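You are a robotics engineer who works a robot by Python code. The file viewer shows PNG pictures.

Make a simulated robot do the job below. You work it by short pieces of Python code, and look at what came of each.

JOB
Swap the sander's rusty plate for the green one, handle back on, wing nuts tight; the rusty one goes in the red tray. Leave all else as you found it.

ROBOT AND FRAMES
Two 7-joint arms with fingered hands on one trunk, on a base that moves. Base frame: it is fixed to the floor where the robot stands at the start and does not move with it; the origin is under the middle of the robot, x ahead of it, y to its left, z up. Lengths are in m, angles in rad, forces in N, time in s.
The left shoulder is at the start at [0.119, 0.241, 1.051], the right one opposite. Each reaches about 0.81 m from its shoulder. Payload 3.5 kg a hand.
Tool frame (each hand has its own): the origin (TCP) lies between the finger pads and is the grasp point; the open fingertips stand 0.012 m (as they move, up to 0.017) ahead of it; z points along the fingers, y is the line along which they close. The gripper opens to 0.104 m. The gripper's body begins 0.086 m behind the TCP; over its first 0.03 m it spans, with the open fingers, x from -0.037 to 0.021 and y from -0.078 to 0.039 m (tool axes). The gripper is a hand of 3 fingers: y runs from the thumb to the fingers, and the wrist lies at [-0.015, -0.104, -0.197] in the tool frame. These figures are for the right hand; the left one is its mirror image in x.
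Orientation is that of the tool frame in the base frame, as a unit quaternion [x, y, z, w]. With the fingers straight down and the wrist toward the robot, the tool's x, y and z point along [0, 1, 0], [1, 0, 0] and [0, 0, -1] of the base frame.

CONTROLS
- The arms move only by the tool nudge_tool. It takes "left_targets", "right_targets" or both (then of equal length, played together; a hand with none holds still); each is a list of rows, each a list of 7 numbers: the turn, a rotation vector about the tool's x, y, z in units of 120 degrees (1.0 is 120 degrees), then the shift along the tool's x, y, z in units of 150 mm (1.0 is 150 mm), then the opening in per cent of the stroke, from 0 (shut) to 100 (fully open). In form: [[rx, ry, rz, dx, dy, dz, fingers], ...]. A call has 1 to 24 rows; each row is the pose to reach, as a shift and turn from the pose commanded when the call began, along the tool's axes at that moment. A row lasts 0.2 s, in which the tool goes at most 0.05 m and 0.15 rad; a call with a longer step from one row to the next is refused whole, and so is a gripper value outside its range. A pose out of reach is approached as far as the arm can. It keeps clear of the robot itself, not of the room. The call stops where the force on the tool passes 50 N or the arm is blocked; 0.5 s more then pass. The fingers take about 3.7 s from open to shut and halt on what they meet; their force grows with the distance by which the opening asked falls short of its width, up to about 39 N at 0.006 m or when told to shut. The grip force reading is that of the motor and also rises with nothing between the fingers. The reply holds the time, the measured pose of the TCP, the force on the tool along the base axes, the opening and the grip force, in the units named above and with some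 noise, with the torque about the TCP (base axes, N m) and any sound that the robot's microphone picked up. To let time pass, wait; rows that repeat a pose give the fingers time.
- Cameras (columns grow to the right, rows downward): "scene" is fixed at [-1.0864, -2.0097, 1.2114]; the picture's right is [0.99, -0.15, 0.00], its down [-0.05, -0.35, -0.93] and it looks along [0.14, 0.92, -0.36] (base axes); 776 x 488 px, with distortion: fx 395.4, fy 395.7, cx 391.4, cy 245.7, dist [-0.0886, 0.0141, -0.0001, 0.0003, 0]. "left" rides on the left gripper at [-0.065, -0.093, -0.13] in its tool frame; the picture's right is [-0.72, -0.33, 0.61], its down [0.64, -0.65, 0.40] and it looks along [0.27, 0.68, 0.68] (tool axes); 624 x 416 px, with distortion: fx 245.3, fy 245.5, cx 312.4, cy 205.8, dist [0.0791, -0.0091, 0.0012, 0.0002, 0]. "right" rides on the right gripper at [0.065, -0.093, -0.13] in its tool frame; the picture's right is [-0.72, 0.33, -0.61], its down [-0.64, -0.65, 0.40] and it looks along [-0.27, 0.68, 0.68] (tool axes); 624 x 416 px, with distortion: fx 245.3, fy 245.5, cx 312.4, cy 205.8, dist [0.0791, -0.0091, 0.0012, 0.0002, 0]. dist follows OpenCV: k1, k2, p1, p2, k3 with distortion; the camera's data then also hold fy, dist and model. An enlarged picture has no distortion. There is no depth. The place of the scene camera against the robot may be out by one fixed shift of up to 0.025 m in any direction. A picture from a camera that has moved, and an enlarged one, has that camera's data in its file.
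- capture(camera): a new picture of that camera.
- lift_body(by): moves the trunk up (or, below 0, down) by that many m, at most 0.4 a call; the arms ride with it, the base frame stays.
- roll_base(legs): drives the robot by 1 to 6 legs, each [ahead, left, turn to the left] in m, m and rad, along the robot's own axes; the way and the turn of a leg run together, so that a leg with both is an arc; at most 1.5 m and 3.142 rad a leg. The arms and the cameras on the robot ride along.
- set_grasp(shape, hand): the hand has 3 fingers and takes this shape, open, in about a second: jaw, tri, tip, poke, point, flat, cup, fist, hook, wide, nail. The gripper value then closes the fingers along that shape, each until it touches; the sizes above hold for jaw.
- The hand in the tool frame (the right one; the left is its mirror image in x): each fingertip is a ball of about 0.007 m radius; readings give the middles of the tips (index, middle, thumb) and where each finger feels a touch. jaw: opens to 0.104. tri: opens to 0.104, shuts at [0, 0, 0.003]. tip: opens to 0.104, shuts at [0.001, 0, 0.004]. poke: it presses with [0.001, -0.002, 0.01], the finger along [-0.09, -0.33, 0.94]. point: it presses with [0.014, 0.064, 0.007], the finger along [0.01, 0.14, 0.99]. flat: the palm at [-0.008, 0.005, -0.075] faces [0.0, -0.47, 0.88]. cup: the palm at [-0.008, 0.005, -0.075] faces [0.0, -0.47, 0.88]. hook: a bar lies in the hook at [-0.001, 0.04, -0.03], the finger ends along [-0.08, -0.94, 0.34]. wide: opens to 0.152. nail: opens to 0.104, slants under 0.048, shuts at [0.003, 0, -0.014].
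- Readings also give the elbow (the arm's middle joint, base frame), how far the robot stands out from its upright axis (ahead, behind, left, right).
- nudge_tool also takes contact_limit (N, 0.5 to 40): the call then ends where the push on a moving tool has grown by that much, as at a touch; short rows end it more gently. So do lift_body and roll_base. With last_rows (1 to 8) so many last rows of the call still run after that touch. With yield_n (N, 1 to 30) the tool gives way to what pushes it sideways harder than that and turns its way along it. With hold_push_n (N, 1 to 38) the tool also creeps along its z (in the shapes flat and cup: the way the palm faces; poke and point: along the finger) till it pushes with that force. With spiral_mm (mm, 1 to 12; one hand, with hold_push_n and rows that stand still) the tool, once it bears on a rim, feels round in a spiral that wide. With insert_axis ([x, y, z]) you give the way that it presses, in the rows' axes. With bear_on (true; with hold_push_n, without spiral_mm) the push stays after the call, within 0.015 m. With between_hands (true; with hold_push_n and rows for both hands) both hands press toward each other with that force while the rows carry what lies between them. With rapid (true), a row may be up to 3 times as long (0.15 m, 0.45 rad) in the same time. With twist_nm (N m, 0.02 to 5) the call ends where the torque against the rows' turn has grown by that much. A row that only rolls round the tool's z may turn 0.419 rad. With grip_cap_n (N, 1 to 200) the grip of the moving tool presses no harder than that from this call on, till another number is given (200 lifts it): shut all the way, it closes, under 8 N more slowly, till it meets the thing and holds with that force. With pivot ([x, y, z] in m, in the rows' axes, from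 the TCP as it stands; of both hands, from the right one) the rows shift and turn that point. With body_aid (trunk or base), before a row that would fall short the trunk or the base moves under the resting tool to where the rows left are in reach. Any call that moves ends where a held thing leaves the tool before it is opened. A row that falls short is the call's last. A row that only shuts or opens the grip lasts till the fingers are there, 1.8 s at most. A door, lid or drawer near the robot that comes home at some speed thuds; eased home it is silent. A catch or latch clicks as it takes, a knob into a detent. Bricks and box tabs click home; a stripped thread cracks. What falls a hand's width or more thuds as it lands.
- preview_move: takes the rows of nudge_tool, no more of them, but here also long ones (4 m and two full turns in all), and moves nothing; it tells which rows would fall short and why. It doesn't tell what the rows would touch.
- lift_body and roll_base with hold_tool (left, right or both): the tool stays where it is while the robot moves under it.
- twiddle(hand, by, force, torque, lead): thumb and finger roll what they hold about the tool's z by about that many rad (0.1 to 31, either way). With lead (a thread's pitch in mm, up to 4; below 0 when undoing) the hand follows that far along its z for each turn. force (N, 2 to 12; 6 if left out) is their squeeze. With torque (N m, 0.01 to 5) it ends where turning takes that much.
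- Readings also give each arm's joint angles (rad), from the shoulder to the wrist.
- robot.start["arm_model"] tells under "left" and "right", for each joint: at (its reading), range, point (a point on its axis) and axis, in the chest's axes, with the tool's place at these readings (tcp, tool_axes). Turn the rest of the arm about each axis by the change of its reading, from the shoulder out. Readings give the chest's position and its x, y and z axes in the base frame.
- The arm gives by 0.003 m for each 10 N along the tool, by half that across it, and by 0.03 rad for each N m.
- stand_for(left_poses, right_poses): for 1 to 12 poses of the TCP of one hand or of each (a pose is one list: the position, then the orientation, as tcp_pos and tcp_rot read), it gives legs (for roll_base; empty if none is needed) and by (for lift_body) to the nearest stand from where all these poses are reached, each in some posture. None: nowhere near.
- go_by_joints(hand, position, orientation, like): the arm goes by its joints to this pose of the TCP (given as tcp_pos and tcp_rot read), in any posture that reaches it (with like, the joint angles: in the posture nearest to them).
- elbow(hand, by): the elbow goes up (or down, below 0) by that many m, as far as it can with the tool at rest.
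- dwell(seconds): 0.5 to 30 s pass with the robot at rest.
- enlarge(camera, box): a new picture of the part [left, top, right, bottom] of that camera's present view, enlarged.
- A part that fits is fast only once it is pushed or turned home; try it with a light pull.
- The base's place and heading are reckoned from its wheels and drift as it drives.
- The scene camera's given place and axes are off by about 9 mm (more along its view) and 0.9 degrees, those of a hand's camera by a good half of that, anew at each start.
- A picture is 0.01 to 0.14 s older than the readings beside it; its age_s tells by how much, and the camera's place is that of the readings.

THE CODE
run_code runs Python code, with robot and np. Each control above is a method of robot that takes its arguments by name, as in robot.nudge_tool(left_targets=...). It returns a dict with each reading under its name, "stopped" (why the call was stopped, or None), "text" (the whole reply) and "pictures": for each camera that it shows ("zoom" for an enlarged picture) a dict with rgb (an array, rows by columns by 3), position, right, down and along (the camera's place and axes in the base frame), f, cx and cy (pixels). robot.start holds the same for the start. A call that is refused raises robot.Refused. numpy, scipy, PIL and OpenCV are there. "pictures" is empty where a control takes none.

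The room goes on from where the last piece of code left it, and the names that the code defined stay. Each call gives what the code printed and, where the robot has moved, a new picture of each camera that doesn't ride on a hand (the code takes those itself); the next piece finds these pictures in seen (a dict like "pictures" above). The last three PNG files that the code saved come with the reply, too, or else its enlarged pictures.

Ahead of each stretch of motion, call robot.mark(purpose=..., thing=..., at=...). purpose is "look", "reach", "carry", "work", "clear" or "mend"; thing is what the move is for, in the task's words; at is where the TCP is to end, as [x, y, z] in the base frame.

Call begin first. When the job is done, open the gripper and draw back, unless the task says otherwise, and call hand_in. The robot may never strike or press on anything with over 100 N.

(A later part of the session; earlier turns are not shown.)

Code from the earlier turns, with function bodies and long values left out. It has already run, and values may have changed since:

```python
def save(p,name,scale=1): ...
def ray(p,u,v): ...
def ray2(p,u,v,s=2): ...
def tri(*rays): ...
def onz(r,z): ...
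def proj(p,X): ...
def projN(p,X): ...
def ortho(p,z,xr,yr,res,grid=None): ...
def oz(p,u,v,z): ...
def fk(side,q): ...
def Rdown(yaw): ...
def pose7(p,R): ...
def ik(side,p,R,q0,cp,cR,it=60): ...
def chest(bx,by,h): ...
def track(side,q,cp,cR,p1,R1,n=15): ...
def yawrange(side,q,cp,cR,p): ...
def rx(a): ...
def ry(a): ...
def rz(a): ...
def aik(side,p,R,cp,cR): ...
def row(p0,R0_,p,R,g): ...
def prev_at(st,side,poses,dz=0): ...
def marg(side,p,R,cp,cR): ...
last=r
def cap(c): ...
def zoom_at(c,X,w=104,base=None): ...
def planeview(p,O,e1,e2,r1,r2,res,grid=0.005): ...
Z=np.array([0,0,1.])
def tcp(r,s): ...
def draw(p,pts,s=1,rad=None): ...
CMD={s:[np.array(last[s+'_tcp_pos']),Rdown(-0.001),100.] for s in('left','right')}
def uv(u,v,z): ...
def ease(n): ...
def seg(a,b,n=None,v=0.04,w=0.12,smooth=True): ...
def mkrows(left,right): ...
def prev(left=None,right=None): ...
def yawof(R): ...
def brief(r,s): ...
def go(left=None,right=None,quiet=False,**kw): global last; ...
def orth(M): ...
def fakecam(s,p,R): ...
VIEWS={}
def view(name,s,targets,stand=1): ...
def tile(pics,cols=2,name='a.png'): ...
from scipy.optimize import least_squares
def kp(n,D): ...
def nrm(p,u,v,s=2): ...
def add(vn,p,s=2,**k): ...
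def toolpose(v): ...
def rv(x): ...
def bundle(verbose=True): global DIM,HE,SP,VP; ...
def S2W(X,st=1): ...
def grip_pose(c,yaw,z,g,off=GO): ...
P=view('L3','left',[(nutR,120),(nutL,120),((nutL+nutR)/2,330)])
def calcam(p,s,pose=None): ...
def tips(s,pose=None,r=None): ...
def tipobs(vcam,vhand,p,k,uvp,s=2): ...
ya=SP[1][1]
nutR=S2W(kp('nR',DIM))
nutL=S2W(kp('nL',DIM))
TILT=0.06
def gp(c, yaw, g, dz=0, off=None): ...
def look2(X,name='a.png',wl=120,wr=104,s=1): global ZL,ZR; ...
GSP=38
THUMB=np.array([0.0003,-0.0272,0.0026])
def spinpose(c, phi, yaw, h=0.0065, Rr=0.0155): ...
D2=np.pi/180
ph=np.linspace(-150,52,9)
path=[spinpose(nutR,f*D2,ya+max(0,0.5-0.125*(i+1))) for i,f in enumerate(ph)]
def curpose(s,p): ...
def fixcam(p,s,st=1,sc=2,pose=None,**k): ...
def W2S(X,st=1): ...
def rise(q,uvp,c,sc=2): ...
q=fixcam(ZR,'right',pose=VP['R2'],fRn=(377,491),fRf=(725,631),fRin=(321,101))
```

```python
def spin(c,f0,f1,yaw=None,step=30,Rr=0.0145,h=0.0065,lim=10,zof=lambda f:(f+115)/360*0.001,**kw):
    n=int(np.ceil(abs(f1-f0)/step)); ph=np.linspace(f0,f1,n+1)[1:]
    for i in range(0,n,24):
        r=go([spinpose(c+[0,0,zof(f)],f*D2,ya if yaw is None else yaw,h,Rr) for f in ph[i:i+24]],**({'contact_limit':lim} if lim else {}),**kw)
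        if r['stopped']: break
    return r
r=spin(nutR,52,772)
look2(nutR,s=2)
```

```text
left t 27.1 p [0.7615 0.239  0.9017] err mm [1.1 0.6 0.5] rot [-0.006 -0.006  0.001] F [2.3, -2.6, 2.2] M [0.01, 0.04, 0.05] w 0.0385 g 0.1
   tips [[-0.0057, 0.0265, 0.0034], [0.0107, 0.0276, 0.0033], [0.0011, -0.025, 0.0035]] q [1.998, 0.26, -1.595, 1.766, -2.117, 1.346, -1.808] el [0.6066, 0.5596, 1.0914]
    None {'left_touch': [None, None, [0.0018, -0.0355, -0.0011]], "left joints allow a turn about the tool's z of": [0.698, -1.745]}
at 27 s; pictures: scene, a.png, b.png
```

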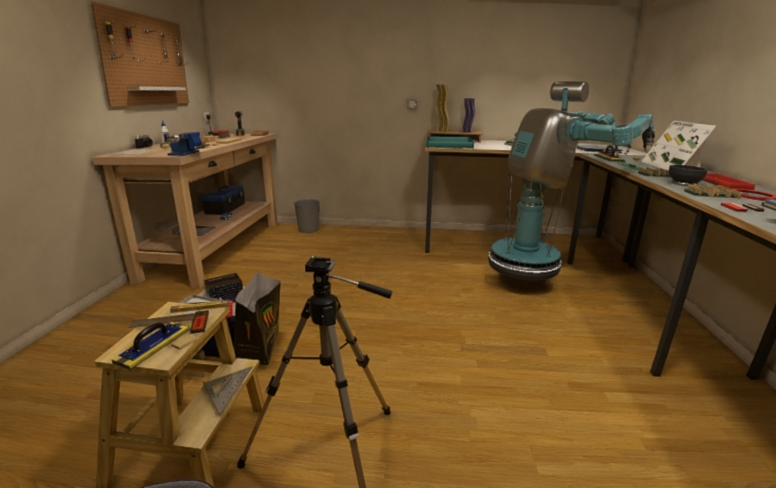

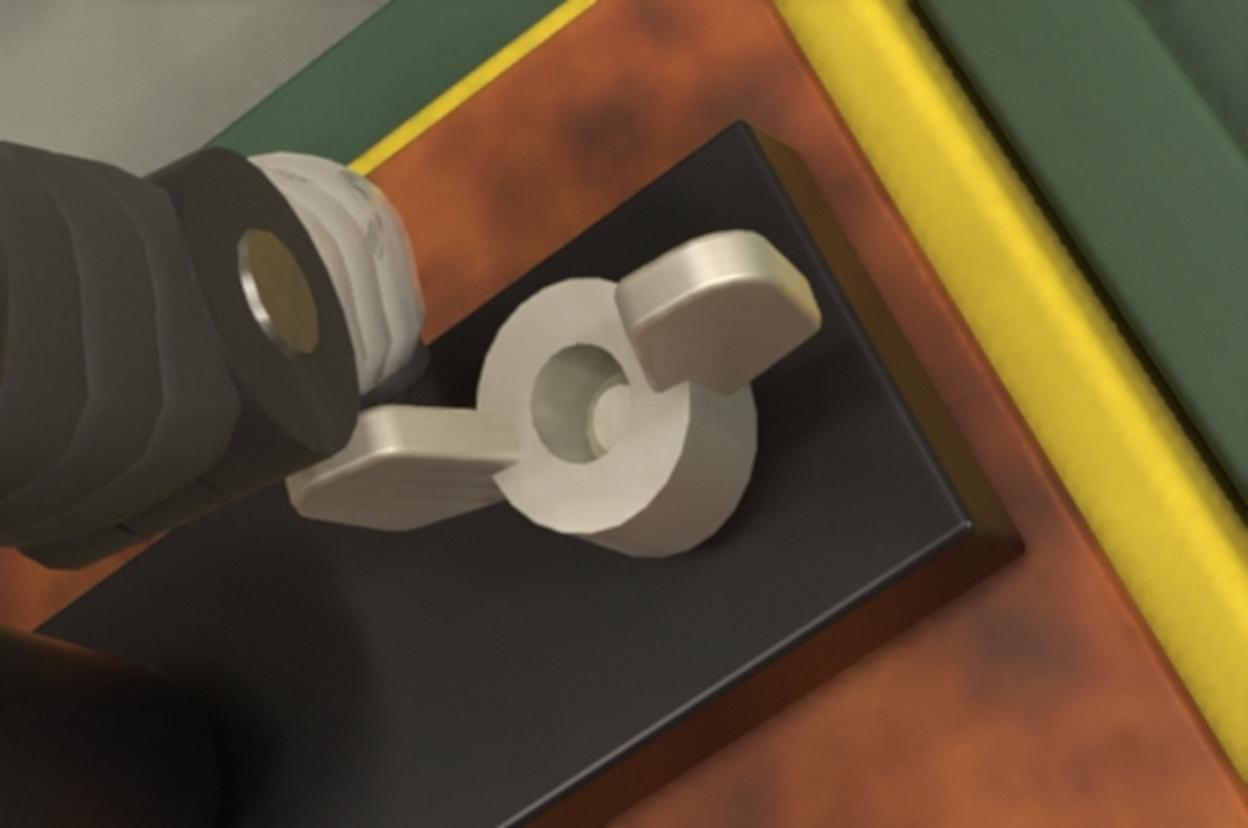

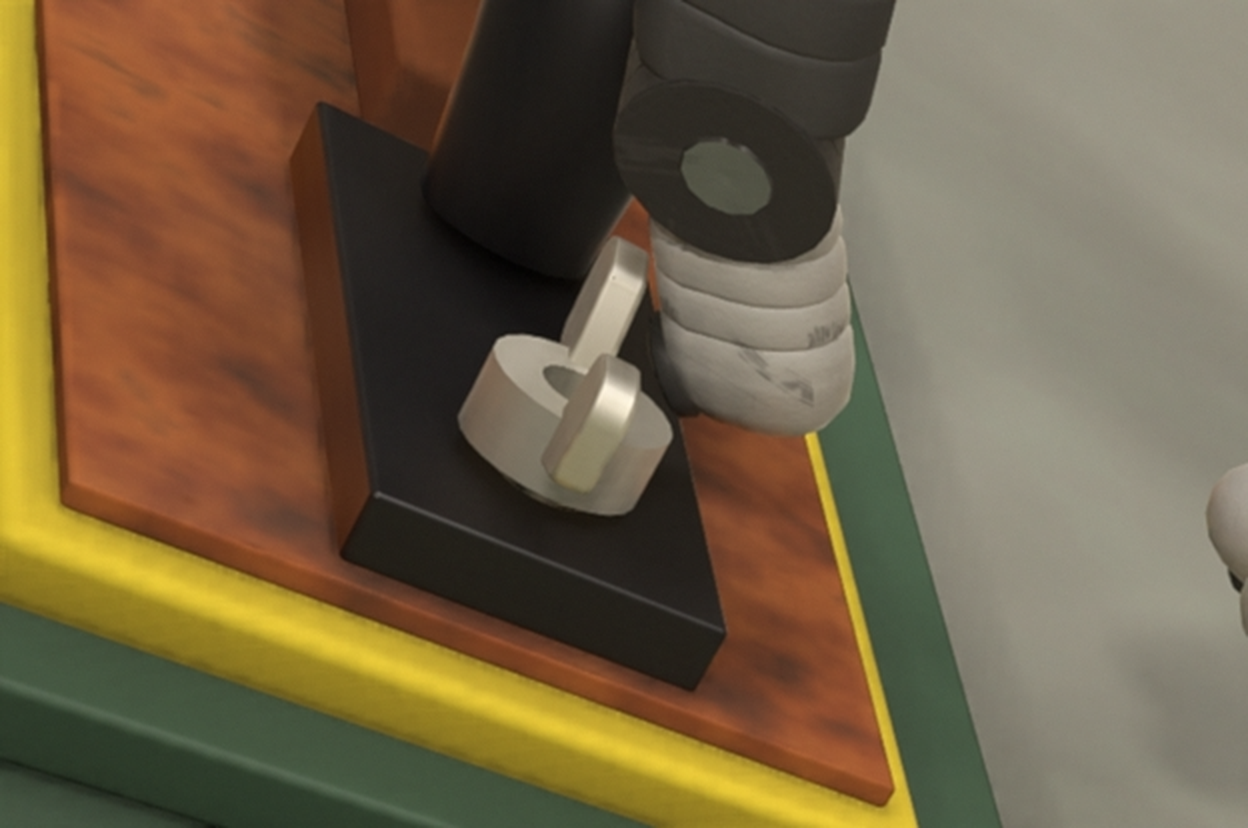

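```python
q=fixcam(ZL,'left',fRn=(967,523),fRf=(741,120)); print(rise(q,(581,403),nutR),'stud',rise(q,(624,422),nutR))
q=fixcam(ZR,'right',pose=VP['R2'],fRn=(376,493),fRf=(725,632),fRin=(320,102)); print(rise(q,(585,391),nutR))
print(repr(last['text'][-600:]))
```

```text
cam shift mm [ 0.3027 -0.7635  0.0731] res [ 1.2129 -0.692  -1.3381  0.6792]
(np.float64(1.84), np.float64(0.34)) stud (np.float64(-3.2), np.float64(0.41))
cam shift mm [ 0.526  -0.0628 -0.2935] res [-0.4029  0.8778 -1.0124 -0.3873  1.506  -0.5347]
(np.float64(2.47), np.float64(0.32))
"t_gripper_width: 0.0421\nright_grasp_force: 0.2\nright_shape: jaw\nright_fingertips: [[0.0065, 0.028, 0.0037], [-0.0114, 0.0279, 0.0042], [-0.0001, -0.0286, 0.003]]\nright_joint angles: [1.892, 1.613, -1.344, 2.225, -1.524, 0.742, -3.012]\nright_elbow: [0.3217, -0.275, 1.0562]\nleft joints allow a turn about the tool's z of: [0.698, -1.745]\ntrunk travel left (down, up): [-0.149, 0.605]\nrobot x, y, heading: [0.1905, 0.2675, -0.004]\nstands out: [0.636, 0.24, 0.341, 0.608]\nchest position: [0.2895, 0.2705, 1.0549]\nchest axes: [[0.9602, -0.0015, -0.2792], [0.0016, 1.0, 0.0002], [0.2792, -0.0006, 0.9602]]"
at 27 s; pictures: none, as the robot has not moved
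```

```python
c=nutR+[0,0,0.003]
prev([gp(c,ya+a,24) for a in np.arange(0,-1.7,-0.1)])
prev([gp(c,ya+a,24) for a in [-0.5,-0.9,-0.5,0,0.5,1.0,1.3]+list(np.arange(1.5,2.6,0.1))])
cp,cR=np.array(last['chest position']),np.array(last['chest axes']).T
for n,c in(('R',nutR),('L',nutL)):
    print(n,[(round(a,1),round(marg('left',*gp(c,ya+a,0)[:2],cp,cR),2)) for a in np.arange(-1.6,3.1,0.2).tolist()])
```

```text
left hand would fall short: row 11, 12, 13, 14, 15, 16, 17 (row 11: joint 7 at its end (1 is at the shoulder); short by 0.001 m and 0.052 rad; another posture of the arm reaches the last pose; with body_aid the robot looks for a place from which the rows are in reach)
left fingertips at the last pose, as now bent (base frame): [[0.708, 0.214, 0.893], [0.724, 0.209, 0.894], [0.73, 0.265, 0.89]]
left hand would fall short: row 11, 12, 13, 14, 15, 16, 17, 18 (row 11: joint 2, 6 at its end (1 is at the shoulder); short by 0.001 m and 0.052 rad; no clear posture reaches the last pose from here; it does with the base 0.1 m ahead and 0.0 to the left; it does with the tool turned by [-0.419, -0.332, 0.0] rad about the base axes; with body_aid the robot looks for a place from which the rows are in reach)
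left fingertips at the last pose, as now bent (base frame): [[0.713, 0.261, 0.892], [0.7, 0.25, 0.893], [0.742, 0.213, 0.89]]
R [(-1.6, np.float64(0.05)), (-1.4, np.float64(-0.07)), (-1.2, np.float64(-0.11)), (-1.0, np.float64(-0.1)), (-0.8, np.float64(0.28)), (-0.6, np.float64(0.64)), (-0.4, np.float64(0.6)), (-0.2, np.float64(0.59)), (-0.0, np.float64(0.6)), (0.2, np.float64(0.57)), (0.4, np.float64(0.48)), (0.6, np.float64(0.4)), (0.8, np.float64(0.32)), (1.0, np.float64(0.24)), (1.2, np.float64(0.17)), (1.4, np.float64(0.1)), (1.6, np.float64(0.03)), (1.8, np.float64(-0.04)), (2.0, np.float64(-0.13)), (2.2, -1), (2.4, -1), (2.6, -1), (2.8, -1), (3.0, -1)]
L [(-1.6, np.float64(0.19)), (-1.4, np.float64(0.04)), (-1.2, np.float64(0.01)), (-1.0, np.float64(-0.01)), (-0.8, np.float64(-0.05)), (-0.6, np.float64(-0.04)), (-0.4, np.float64(0.36)), (-0.2, np.float64(0.53)), (-0.0, np.float64(0.49)), (0.2, np.float64(0.48)), (0.4, np.float64(0.49)), (0.6, np.float64(0.54)), (0.8, np.float64(0.52)), (1.0, np.float64(0.46)), (1.2, np.float64(0.43)), (1.4, np.float64(0.38)), (1.6, np.float64(0.32)), (1.8, np.float64(0.27)), (2.0, np.float64(0.22)), (2.2, np.float64(0.15)), (2.4, np.float64(0.09)), (2.6, np.float64(0.0)), (2.8, np.float64(-0.06)), (3.0, -1)]
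at 28 s; pictures: scene
```

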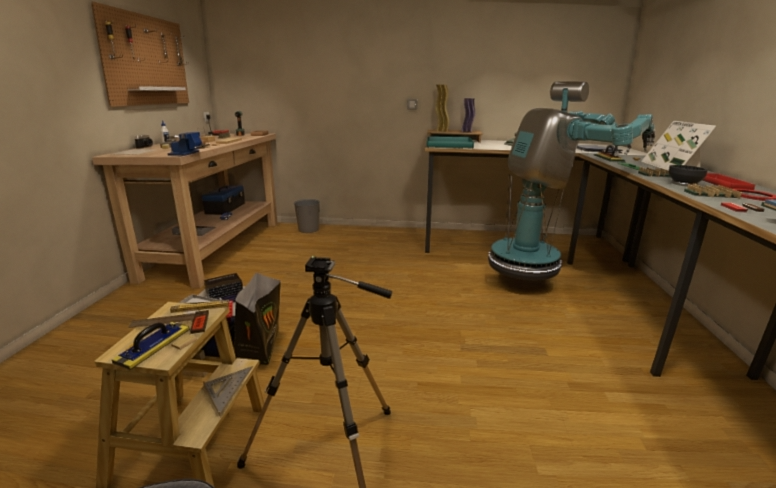

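```python
Y0=-0.88
ph=np.linspace(772,720+187,8)[1:]
path=[spinpose(nutR+[0,0,(f+115)/360e3],f*D2,ya+Y0*(i+1)/7,0.0065,0.0145) for i,f in enumerate(ph)]
c=nutR+[0,0,0.00286]
path+=[path[-1],gp(c,ya+Y0,34,0.001),gp(c,ya+Y0,28,-0.002)]
r=go(path,contact_limit=10)
look2(c,s=2)
tp=curpose('left',ZL); T=tips('left',tp); print([W2S(t)-W2S(c) for t in T])
```

```text
left t 31.6 p [0.7203 0.2377 0.8915] err mm [ 0.2 -0.1 -1.5] rot [ 0.003 -0.003 -0.002] F [0.3, -1.7, 0.1] M [-0.02, 0.0, 0.02] w 0.029 g 0.0
   tips [[-0.006, 0.0178, 0.0035], [0.0113, 0.0206, 0.0026], [-0.0007, -0.017, 0.0029]] q [1.895, 0.442, -1.508, 1.778, -1.681, 0.953, -2.894] el [0.5952, 0.6139, 1.0615]
    None {'left_touch': [[-0.0093, 0.0126, 0.0035], None, None], "left joints allow a turn about the tool's z of": [0.0, -2.967]}
[array([ 0.0044, -0.0173, -0.0012]), array([ 0.0195, -0.0084, -0.0001]), array([-0.0137,  0.0129, -0.0027])]
at 32 s; pictures: scene, a.png, b.png
```

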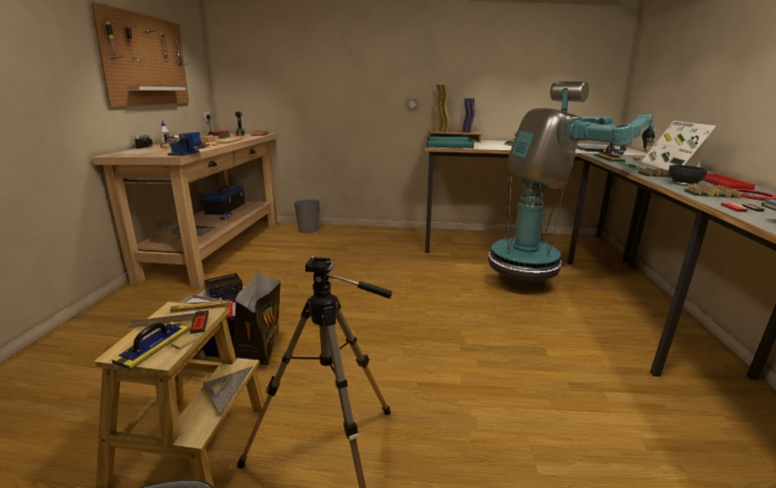

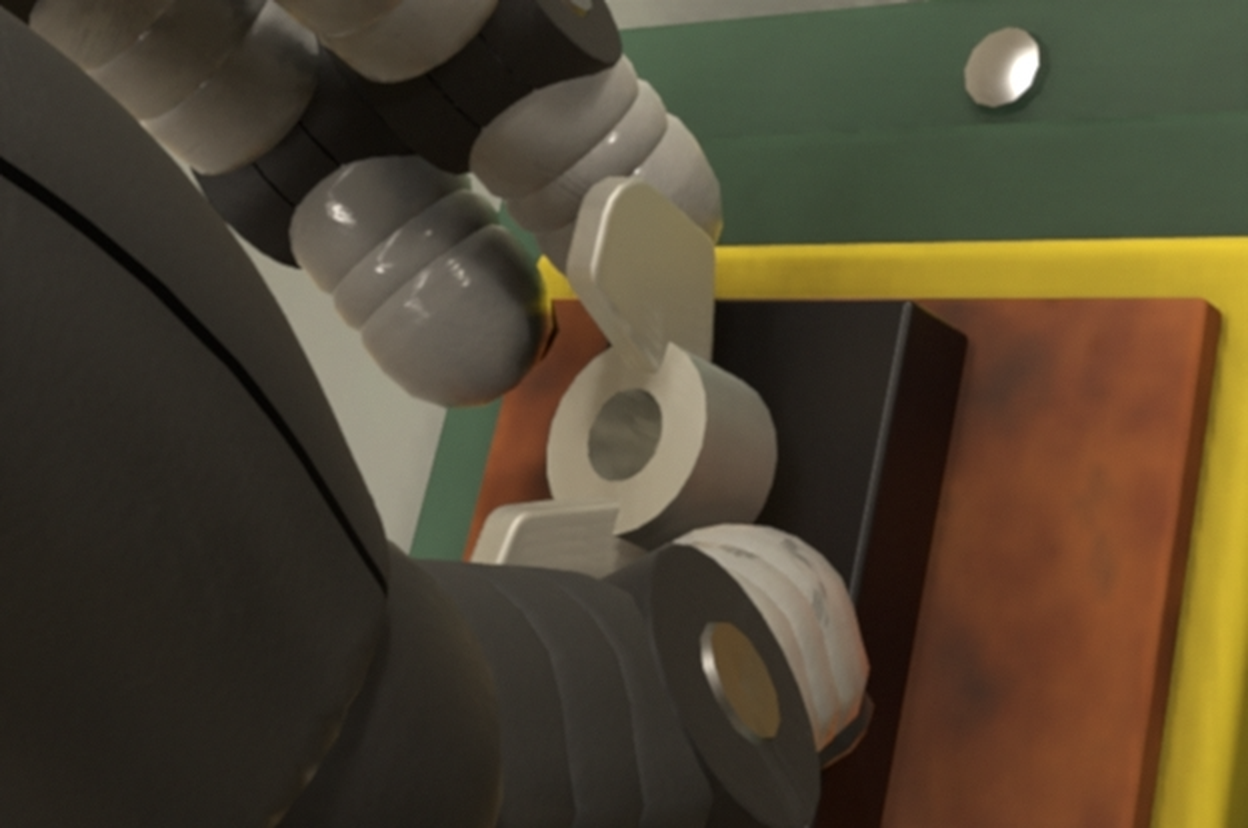

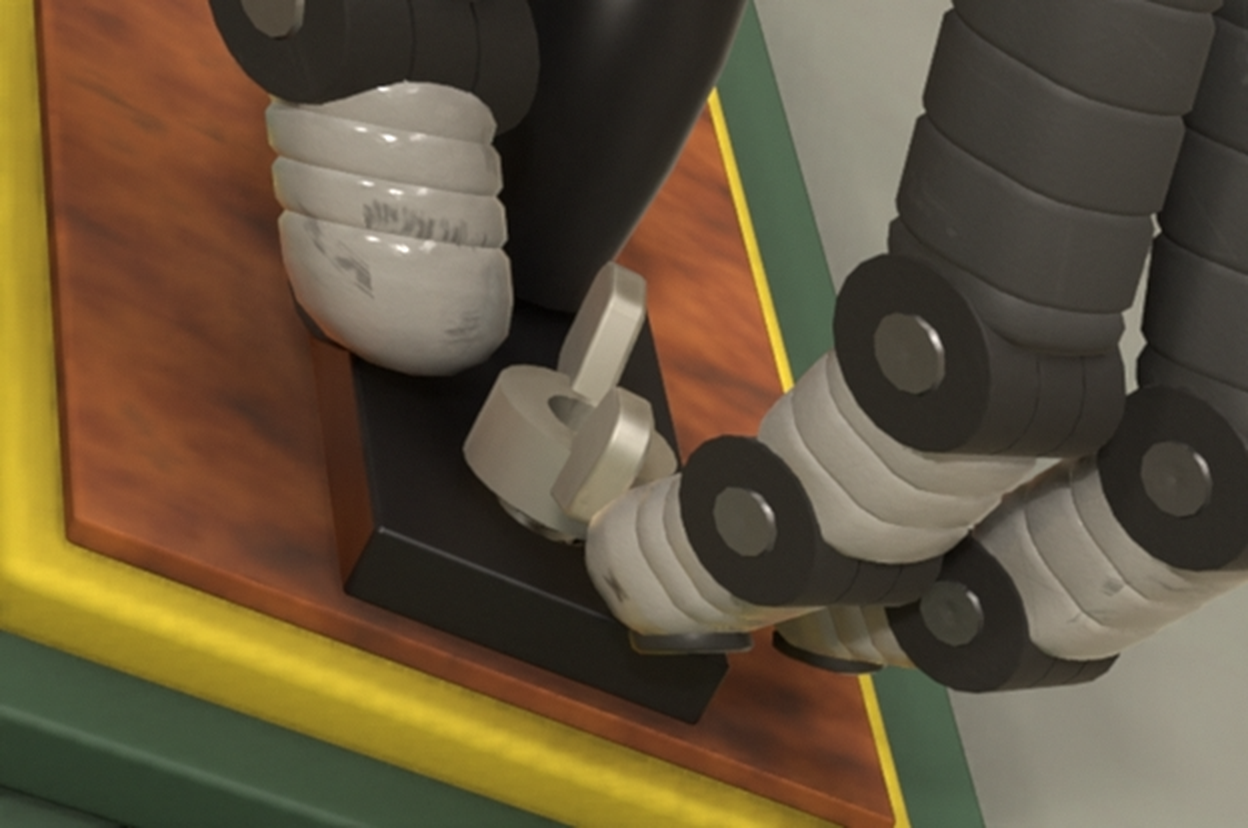

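```python
c=nutR+[0,0,0.003]
path=seg(CMD['left'],gp(c,ya-0.18,24,-0.002),6,smooth=False)
r=go(path,contact_limit=8)
look2(c,'c.png')
r=go([gp(c,ya-0.18,0,-0.002)]*3,grip_cap_n=7)
look2(c,s=2)
tp=curpose('left',ZL); T=tips('left',tp); print([W2S(t)-W2S(c) for t in T])
```

```text
left t 33.3 p [0.7206 0.2357 0.8931] err mm [ 0.5 -0.2 -0. ] rot [-0.004 -0.004  0.001] F [0.2, 0.2, -0.7] M [0.01, 0.01, -0.04] w 0.0251 g 0.0
   tips [[-0.0054, 0.019, 0.0035], [0.0116, 0.0189, 0.0044], [0.0002, -0.0198, 0.0031]] q [1.963, 0.325, -1.574, 1.934, -2.136, 1.306, -1.874] el [0.6012, 0.5778, 1.083]
    None {"left joints allow a turn about the tool's z of": [0.698, -2.269]}
left t 35.4 p [0.7203 0.2353 0.8936] err mm [ 0.2 -0.6  0.5] rot [-0.005 -0.003 -0.001] F [-0.5, -1.2, 2.2] M [-0.05, 0.03, 0.03] w 0.0032 g 7.0
   tips [[-0.0064, 0.0074, 0.0048], [0.0113, 0.0094, 0.0042], [0.0002, -0.0121, 0.0031]] q [1.963, 0.325, -1.574, 1.932, -2.133, 1.306, -1.878] el [0.6012, 0.5778, 1.083]
    None {'left_mean force': [0.08, -0.62, 1.07], 'left_touch': [[-0.0027, 0.0049, 0.0046], [0.0071, 0.0054, 0.003], [0.0025, -0.0084, 0.0055]], "left joints allow a turn about the tool's z of": [0.698, -2.269]}
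[array([ 0.0043, -0.0096, -0.0024]), array([ 0.0094,  0.0075, -0.0017]), array([-0.0138,  0.0004, -0.002 ])]
at 35 s; pictures: scene, c.png, a.png, b.png
```

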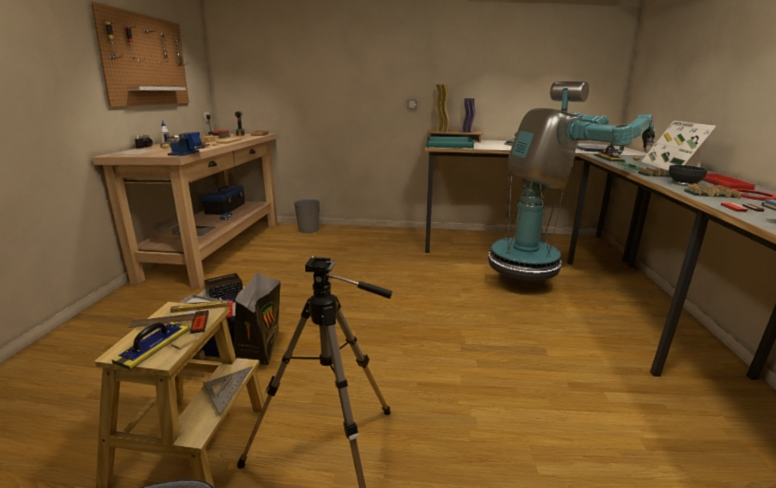

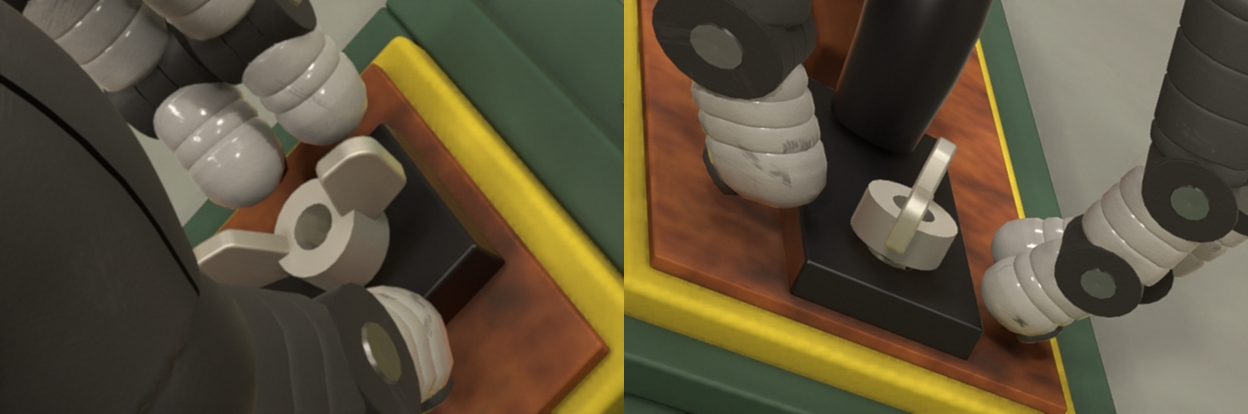

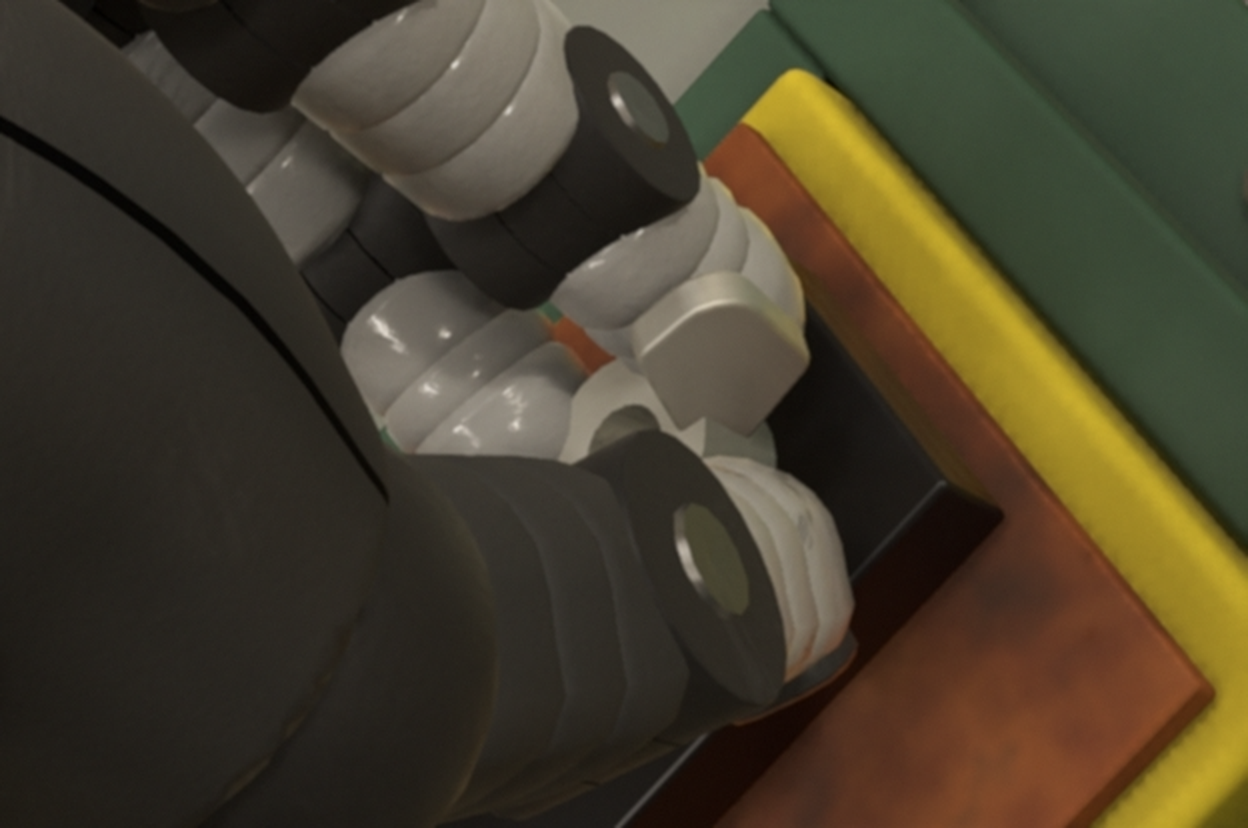

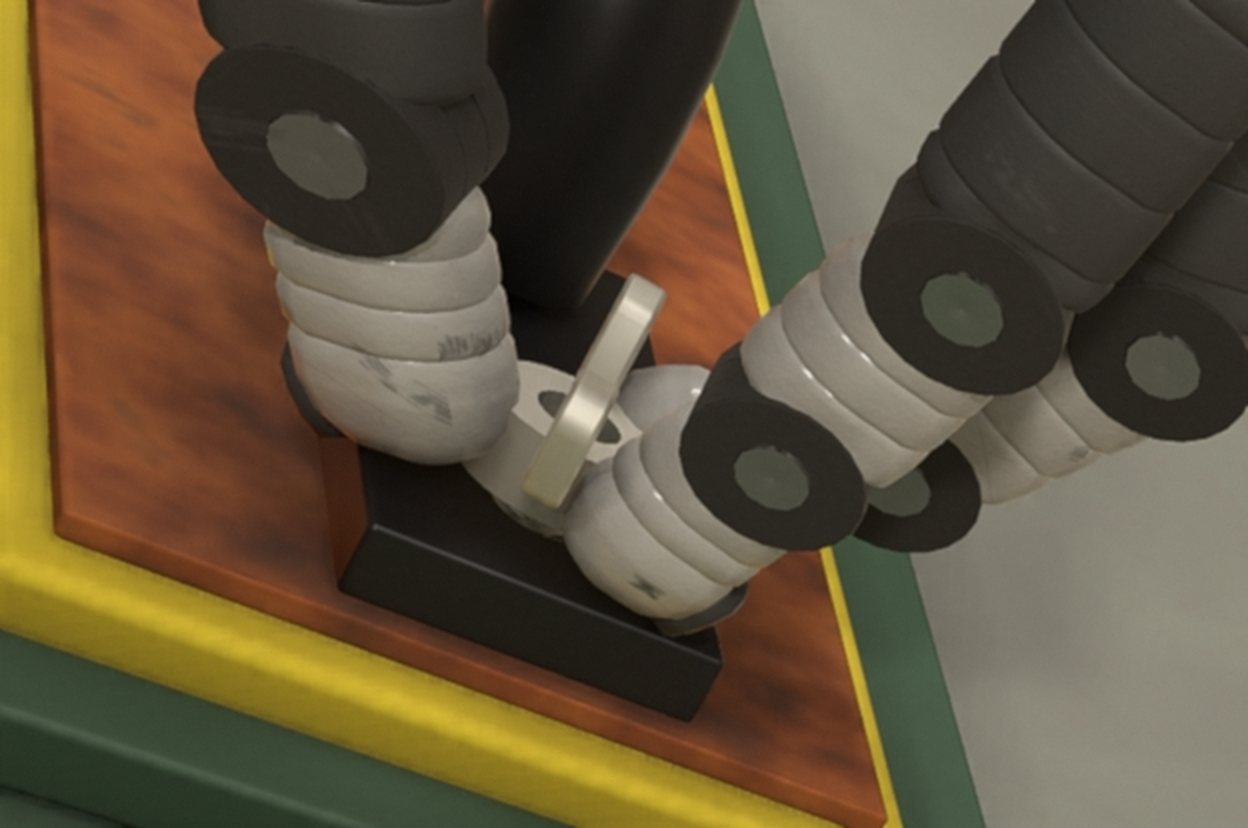

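```python
def stroke(c0,c1,y0,y1,g=0,dz0=-0.002,dz1=-0.002,step=0.14,**kw):
    n=int(np.ceil(abs(y1-y0)/step)); ss=np.arange(1,n+1)/n
    return go([gp(c0+s*(c1-c0),ya+y0+s*(y1-y0),g,dz0+s*(dz1-dz0)) for s in ss],**kw)
c1=nutR+[0,0,0.0033]
r=stroke(c,c1,-0.18,1.68,dz0=-0.001,dz1=0.0)
look2(c1,'c.png')
r=go([gp(c1,ya+1.68,0,0.0015)]*4)
look2(c1,s=2)
tp=curpose('left',ZL); T=tips('left',tp); print([W2S(t)-W2S(c1) for t in T])
```

```text
left t 38.6 p [0.7244 0.2355 0.8946] err mm [-0.1  1.  -0.8] rot [ 0.002 -0.002  0.   ] F [2.1, 4.3, -1.7] M [-0.02, -0.02, -0.05] w 0.0017 g 6.9
   tips [[-0.0063, 0.0061, 0.0044], [0.0119, 0.0103, 0.0035], [0.0002, -0.0121, 0.0031]] q [2.152, -0.38, -1.908, 0.918, -1.435, 2.018, -0.565] el [0.5685, 0.3724, 1.1195]
    None {'left_touch': [[-0.0014, 0.003, 0.0052], [0.0117, 0.0063, 0.004], [0.0014, -0.0054, 0.0029]], "left joints allow a turn about the tool's z of": [2.618, 0.0]}
left t 39.5 p [0.7242 0.2356 0.8951] err mm [-0.3  1.1 -1.8] rot [ 0.002 -0.002  0.   ] F [2.1, 2.5, -4.8] M [0.03, -0.04, -0.05] w 0.0017 g 7.1
   tips [[-0.0063, 0.0061, 0.0044], [0.0109, 0.0095, 0.0035], [0.0002, -0.0121, 0.0031]] q [2.154, -0.379, -1.908, 0.922, -1.435, 2.018, -0.562] el [0.5714, 0.3726, 1.1173]
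    None {'left_mean force': [2.74, 2.83, -4.56], 'left_touch': [[-0.0018, 0.0029, 0.0052], [0.0125, 0.0061, 0.0039], [0.0007, -0.0062, 0.0047]], "left joints allow a turn about the tool's z of": [2.618, 0.0]}
[array([ 0.0073,  0.0066, -0.0007]), array([-0.0102,  0.008 ,  0.0004]), array([ 0.0028, -0.0123, -0.0006])]
at 40 s; pictures: scene, c.png, a.png, b.png
```

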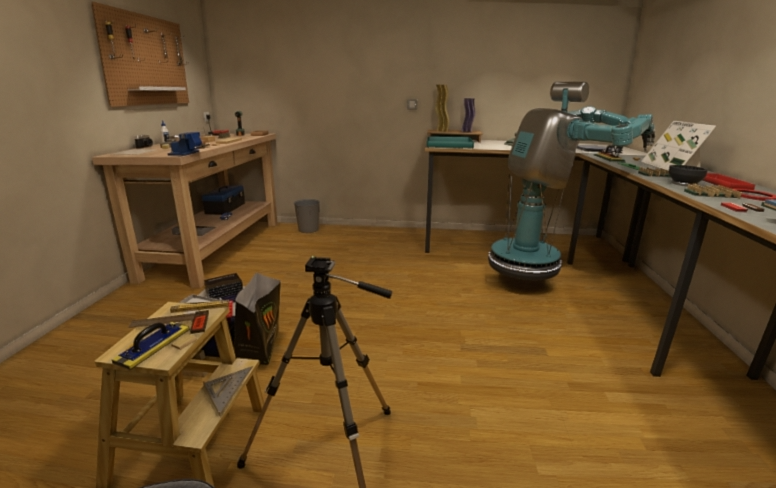

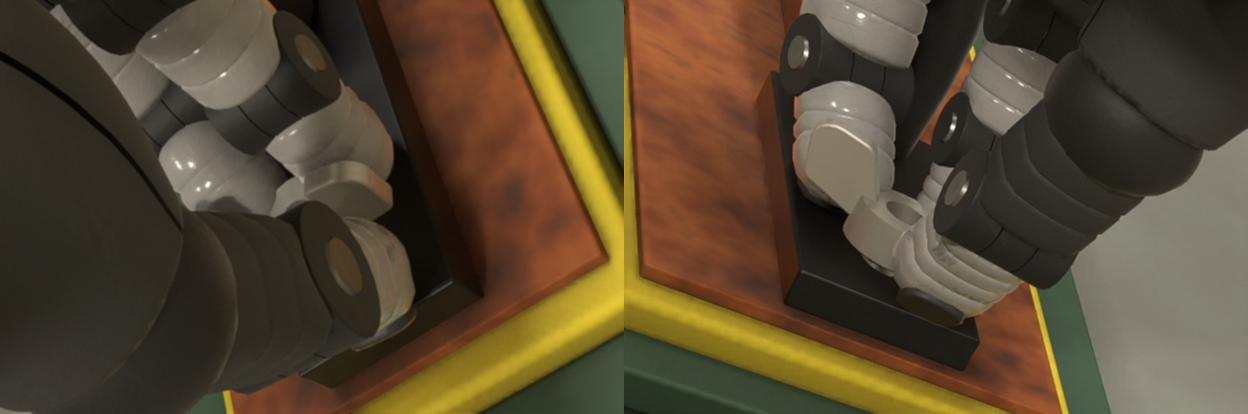

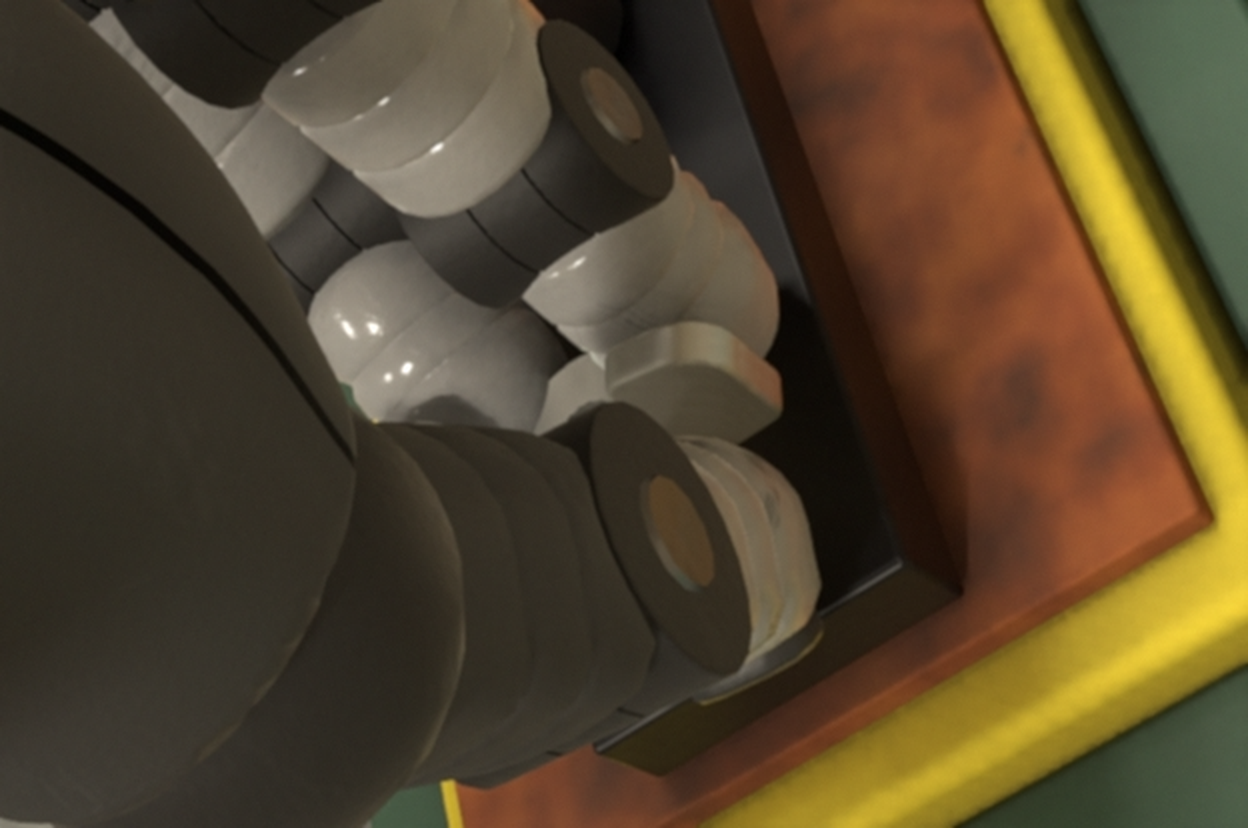

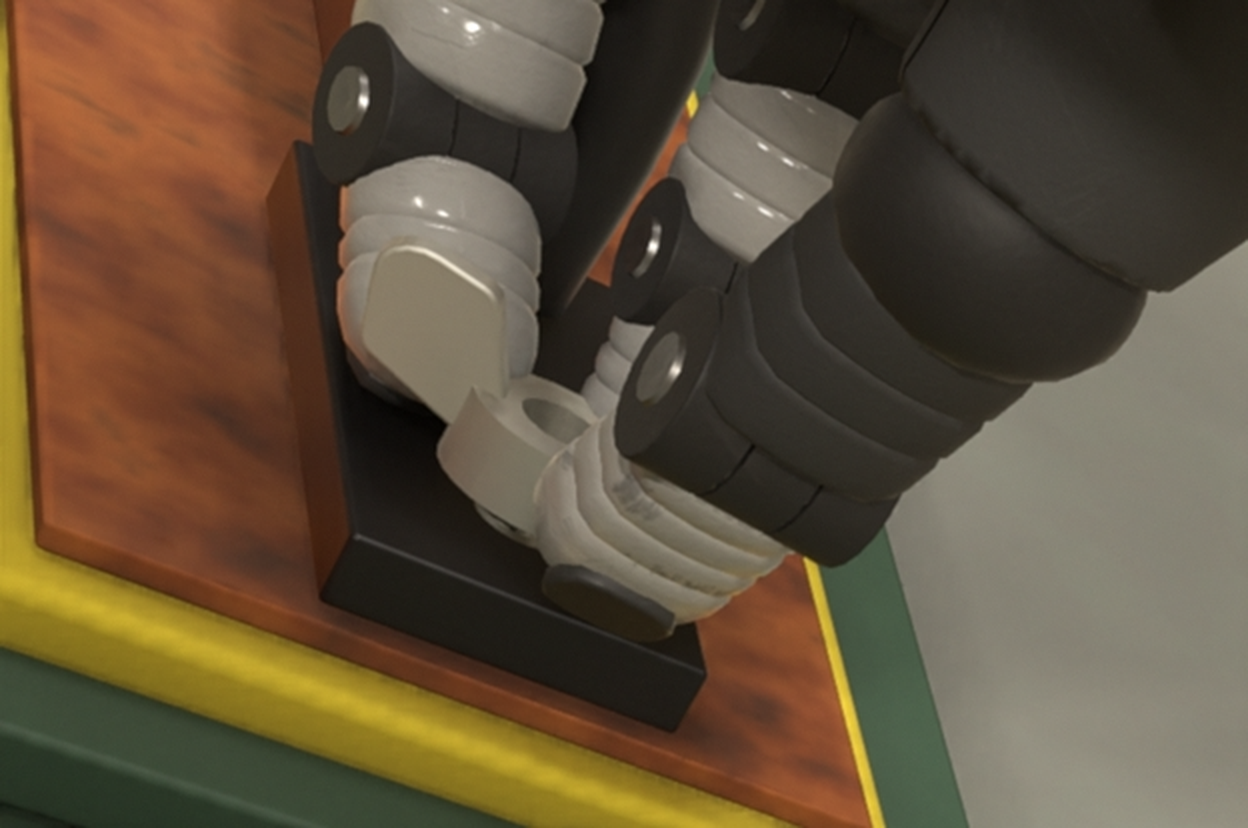

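```python
def rewind(c,y1,y0,wingA,push_to):
    r=go([gp(c,ya+y1,22,-0.001)]*2,quiet=True)
    path=[gp(c,ya+y1,22,0.012)]
    n=int(np.ceil((y1-y0)/0.145)); end=spinpose(c,(wingA-62)*D2,ya+y0,0.021,0.018)
    for i in range(1,n+1):
        s=i/n; q=gp(c,ya+y1+s*(y0-y1),22 if s<0.45 else GSP,0.021); w=max(0,(s-0.5)*2); q[0]=q[0]+w*(end[0]-gp(c,ya+y0,22,0.021)[0]); path.append(q)
    r=go(path,quiet=True)
    if r['stopped']: return r
    path=[spinpose(c,(wingA-62)*D2,ya+y0,0.0065,0.018)]+[spinpose(c,f*D2,ya+y0,0.0065,0.0165) for f in np.linspace(wingA-45,push_to,4)]
    path+=[path[-1],gp(c,ya+y0,34,0.002),gp(c,ya+y0,26,-0.0015)]
    return go(path,contact_limit=10)
r=rewind(c1,1.68,-0.88,169,168)
look2(c1)
```

```text
left t 47.8 p [0.7211 0.2378 0.8939] err mm [ 1. -0. -0.] rot [-0.002  0.001  0.001] F [-0.3, 0.2, -0.4] M [-0.03, 0.06, 0.01] w 0.0287 g 0.1
   tips [[-0.0056, 0.0175, 0.0037], [0.0113, 0.0202, 0.0027], [0.0003, -0.0164, 0.0006]] q [1.998, 0.445, -1.639, 1.777, -1.606, 0.848, -2.89] el [0.5947, 0.612, 1.0894]
    None {"left joints allow a turn about the tool's z of": [0.0, -2.967]}
at 48 s; pictures: scene, a.png
```

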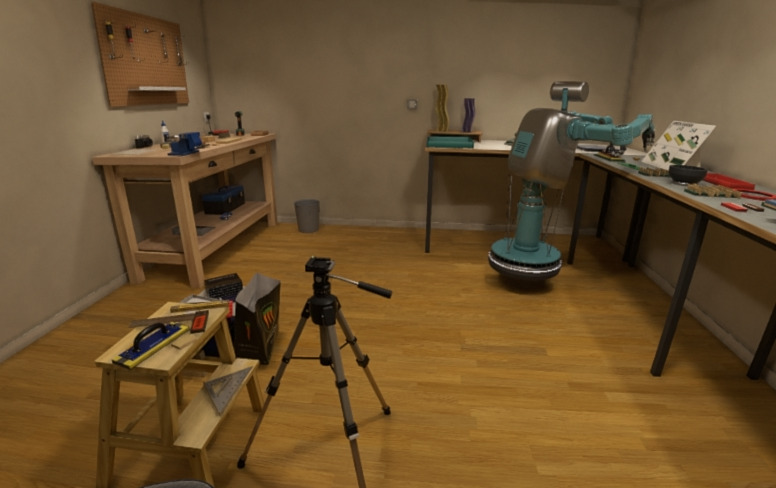

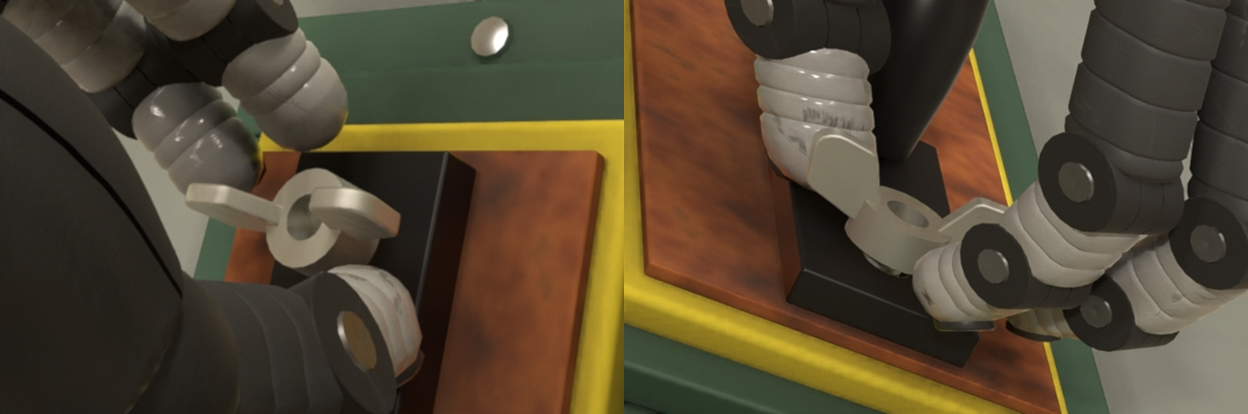

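```python
q=gp(c1,ya-0.88,22,-0.0015,off=np.array([0.003,0.004,0.0042]))
r=go([q,gp(c1,ya-0.88,0,-0.0015)]+[gp(c1,ya-0.88,0,-0.0015)]*4,grip_cap_n=8)
look2(c1)
```

```text
left t 49.2 p [0.7205 0.2381 0.8944] err mm [0.4 0.3 0.5] rot [-0.003  0.    -0.002] F [-0.2, -0.1, -0.6] M [-0.01, 0.01, -0.04] w 0.0193 g 8.3
   tips [[-0.0067, 0.0122, 0.0025], [0.0117, 0.0173, 0.0034], [-0.001, -0.0119, 0.0005]] q [1.998, 0.445, -1.637, 1.78, -1.606, 0.848, -2.887] el [0.5943, 0.6136, 1.0888]
    None {'left_mean force': [-0.55, 0.73, 0.37], 'left_touch': [[-0.0044, 0.0073, 0.0022], [0.0108, 0.0115, 0.0018], [-0.0004, -0.0062, 0.0024]], "left joints allow a turn about the tool's z of": [0.0, -2.967]}
at 49 s; pictures: scene, a.png
```

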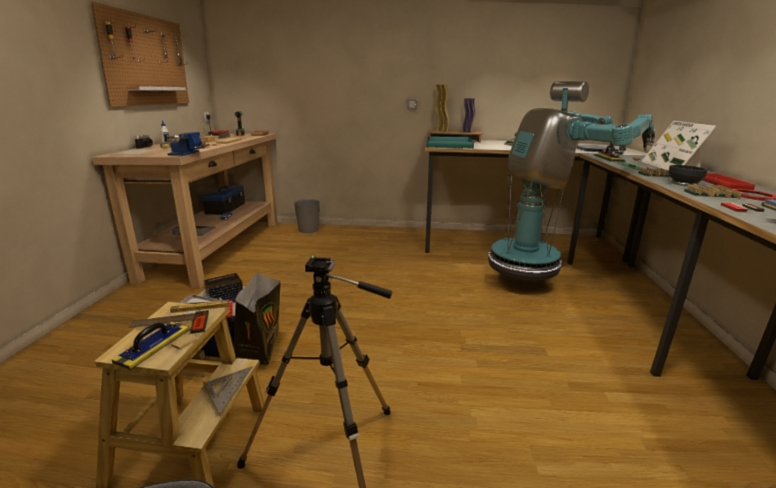

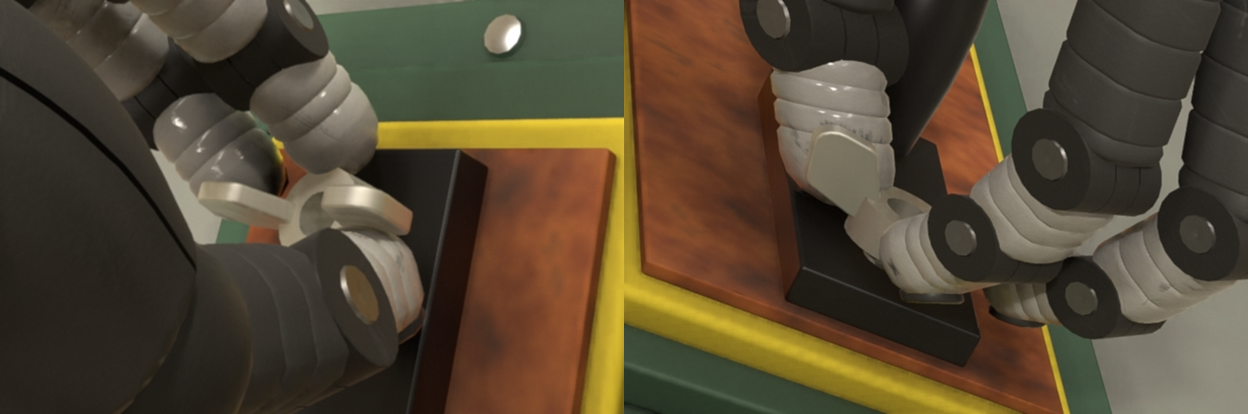

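```python
c2=nutR+[0,0,0.0037]
r=stroke(c1,(c1+c2)/2,-0.88,0.4,dz0=-0.0015,dz1=-0.001)
look2(c2,'a.png')
r=stroke((c1+c2)/2,c2,0.4,1.68,dz0=-0.001,dz1=0.0005)
look2(c2,'b.png')
```

```text
left t 51.7 p [0.7219 0.233  0.8935] err mm [ 0.8 -1.6 -1.1] rot [-0.004  0.    -0.004] F [-1.3, -0.5, 0.3] M [0.01, 0.0, -0.03] w 0.0158 g 5.8
   tips [[-0.006, 0.0109, 0.0032], [0.0111, 0.016, 0.0044], [-0.0001, -0.0114, 0.0021]] q [2.128, 0.096, -1.721, 1.805, -2.014, 1.58, -1.276] el [0.6024, 0.507, 1.1258]
    None {'left_touch': [[-0.0003, 0.0072, 0.0026], [0.0146, 0.0111, 0.0029], [0.0003, -0.0048, 0.0017]], "left joints allow a turn about the tool's z of": [1.222, -1.571]}
left t 54.2 p [0.7248 0.2343 0.8958] err mm [ 0.3 -0.2 -0.5] rot [ 0.     0.003 -0.002] F [1.1, -0.2, -0.4] M [0.02, -0.01, -0.05] w 0.0104 g 5.9
   tips [[-0.0058, 0.0104, 0.0027], [0.0116, 0.0144, 0.0037], [-0.0013, -0.0083, 0.0022]] q [2.15, -0.391, -1.915, 0.897, -1.431, 2.014, -0.581] el [0.5672, 0.3704, 1.1181]
    None {'left_touch': [[-0.0022, 0.006, 0.0041], [0.0125, 0.0089, 0.0038], [-0.001, -0.0026, 0.0028]], "left joints allow a turn about the tool's z of": [2.618, 0.0]}
at 54 s; pictures: scene, a.png, b.png
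```

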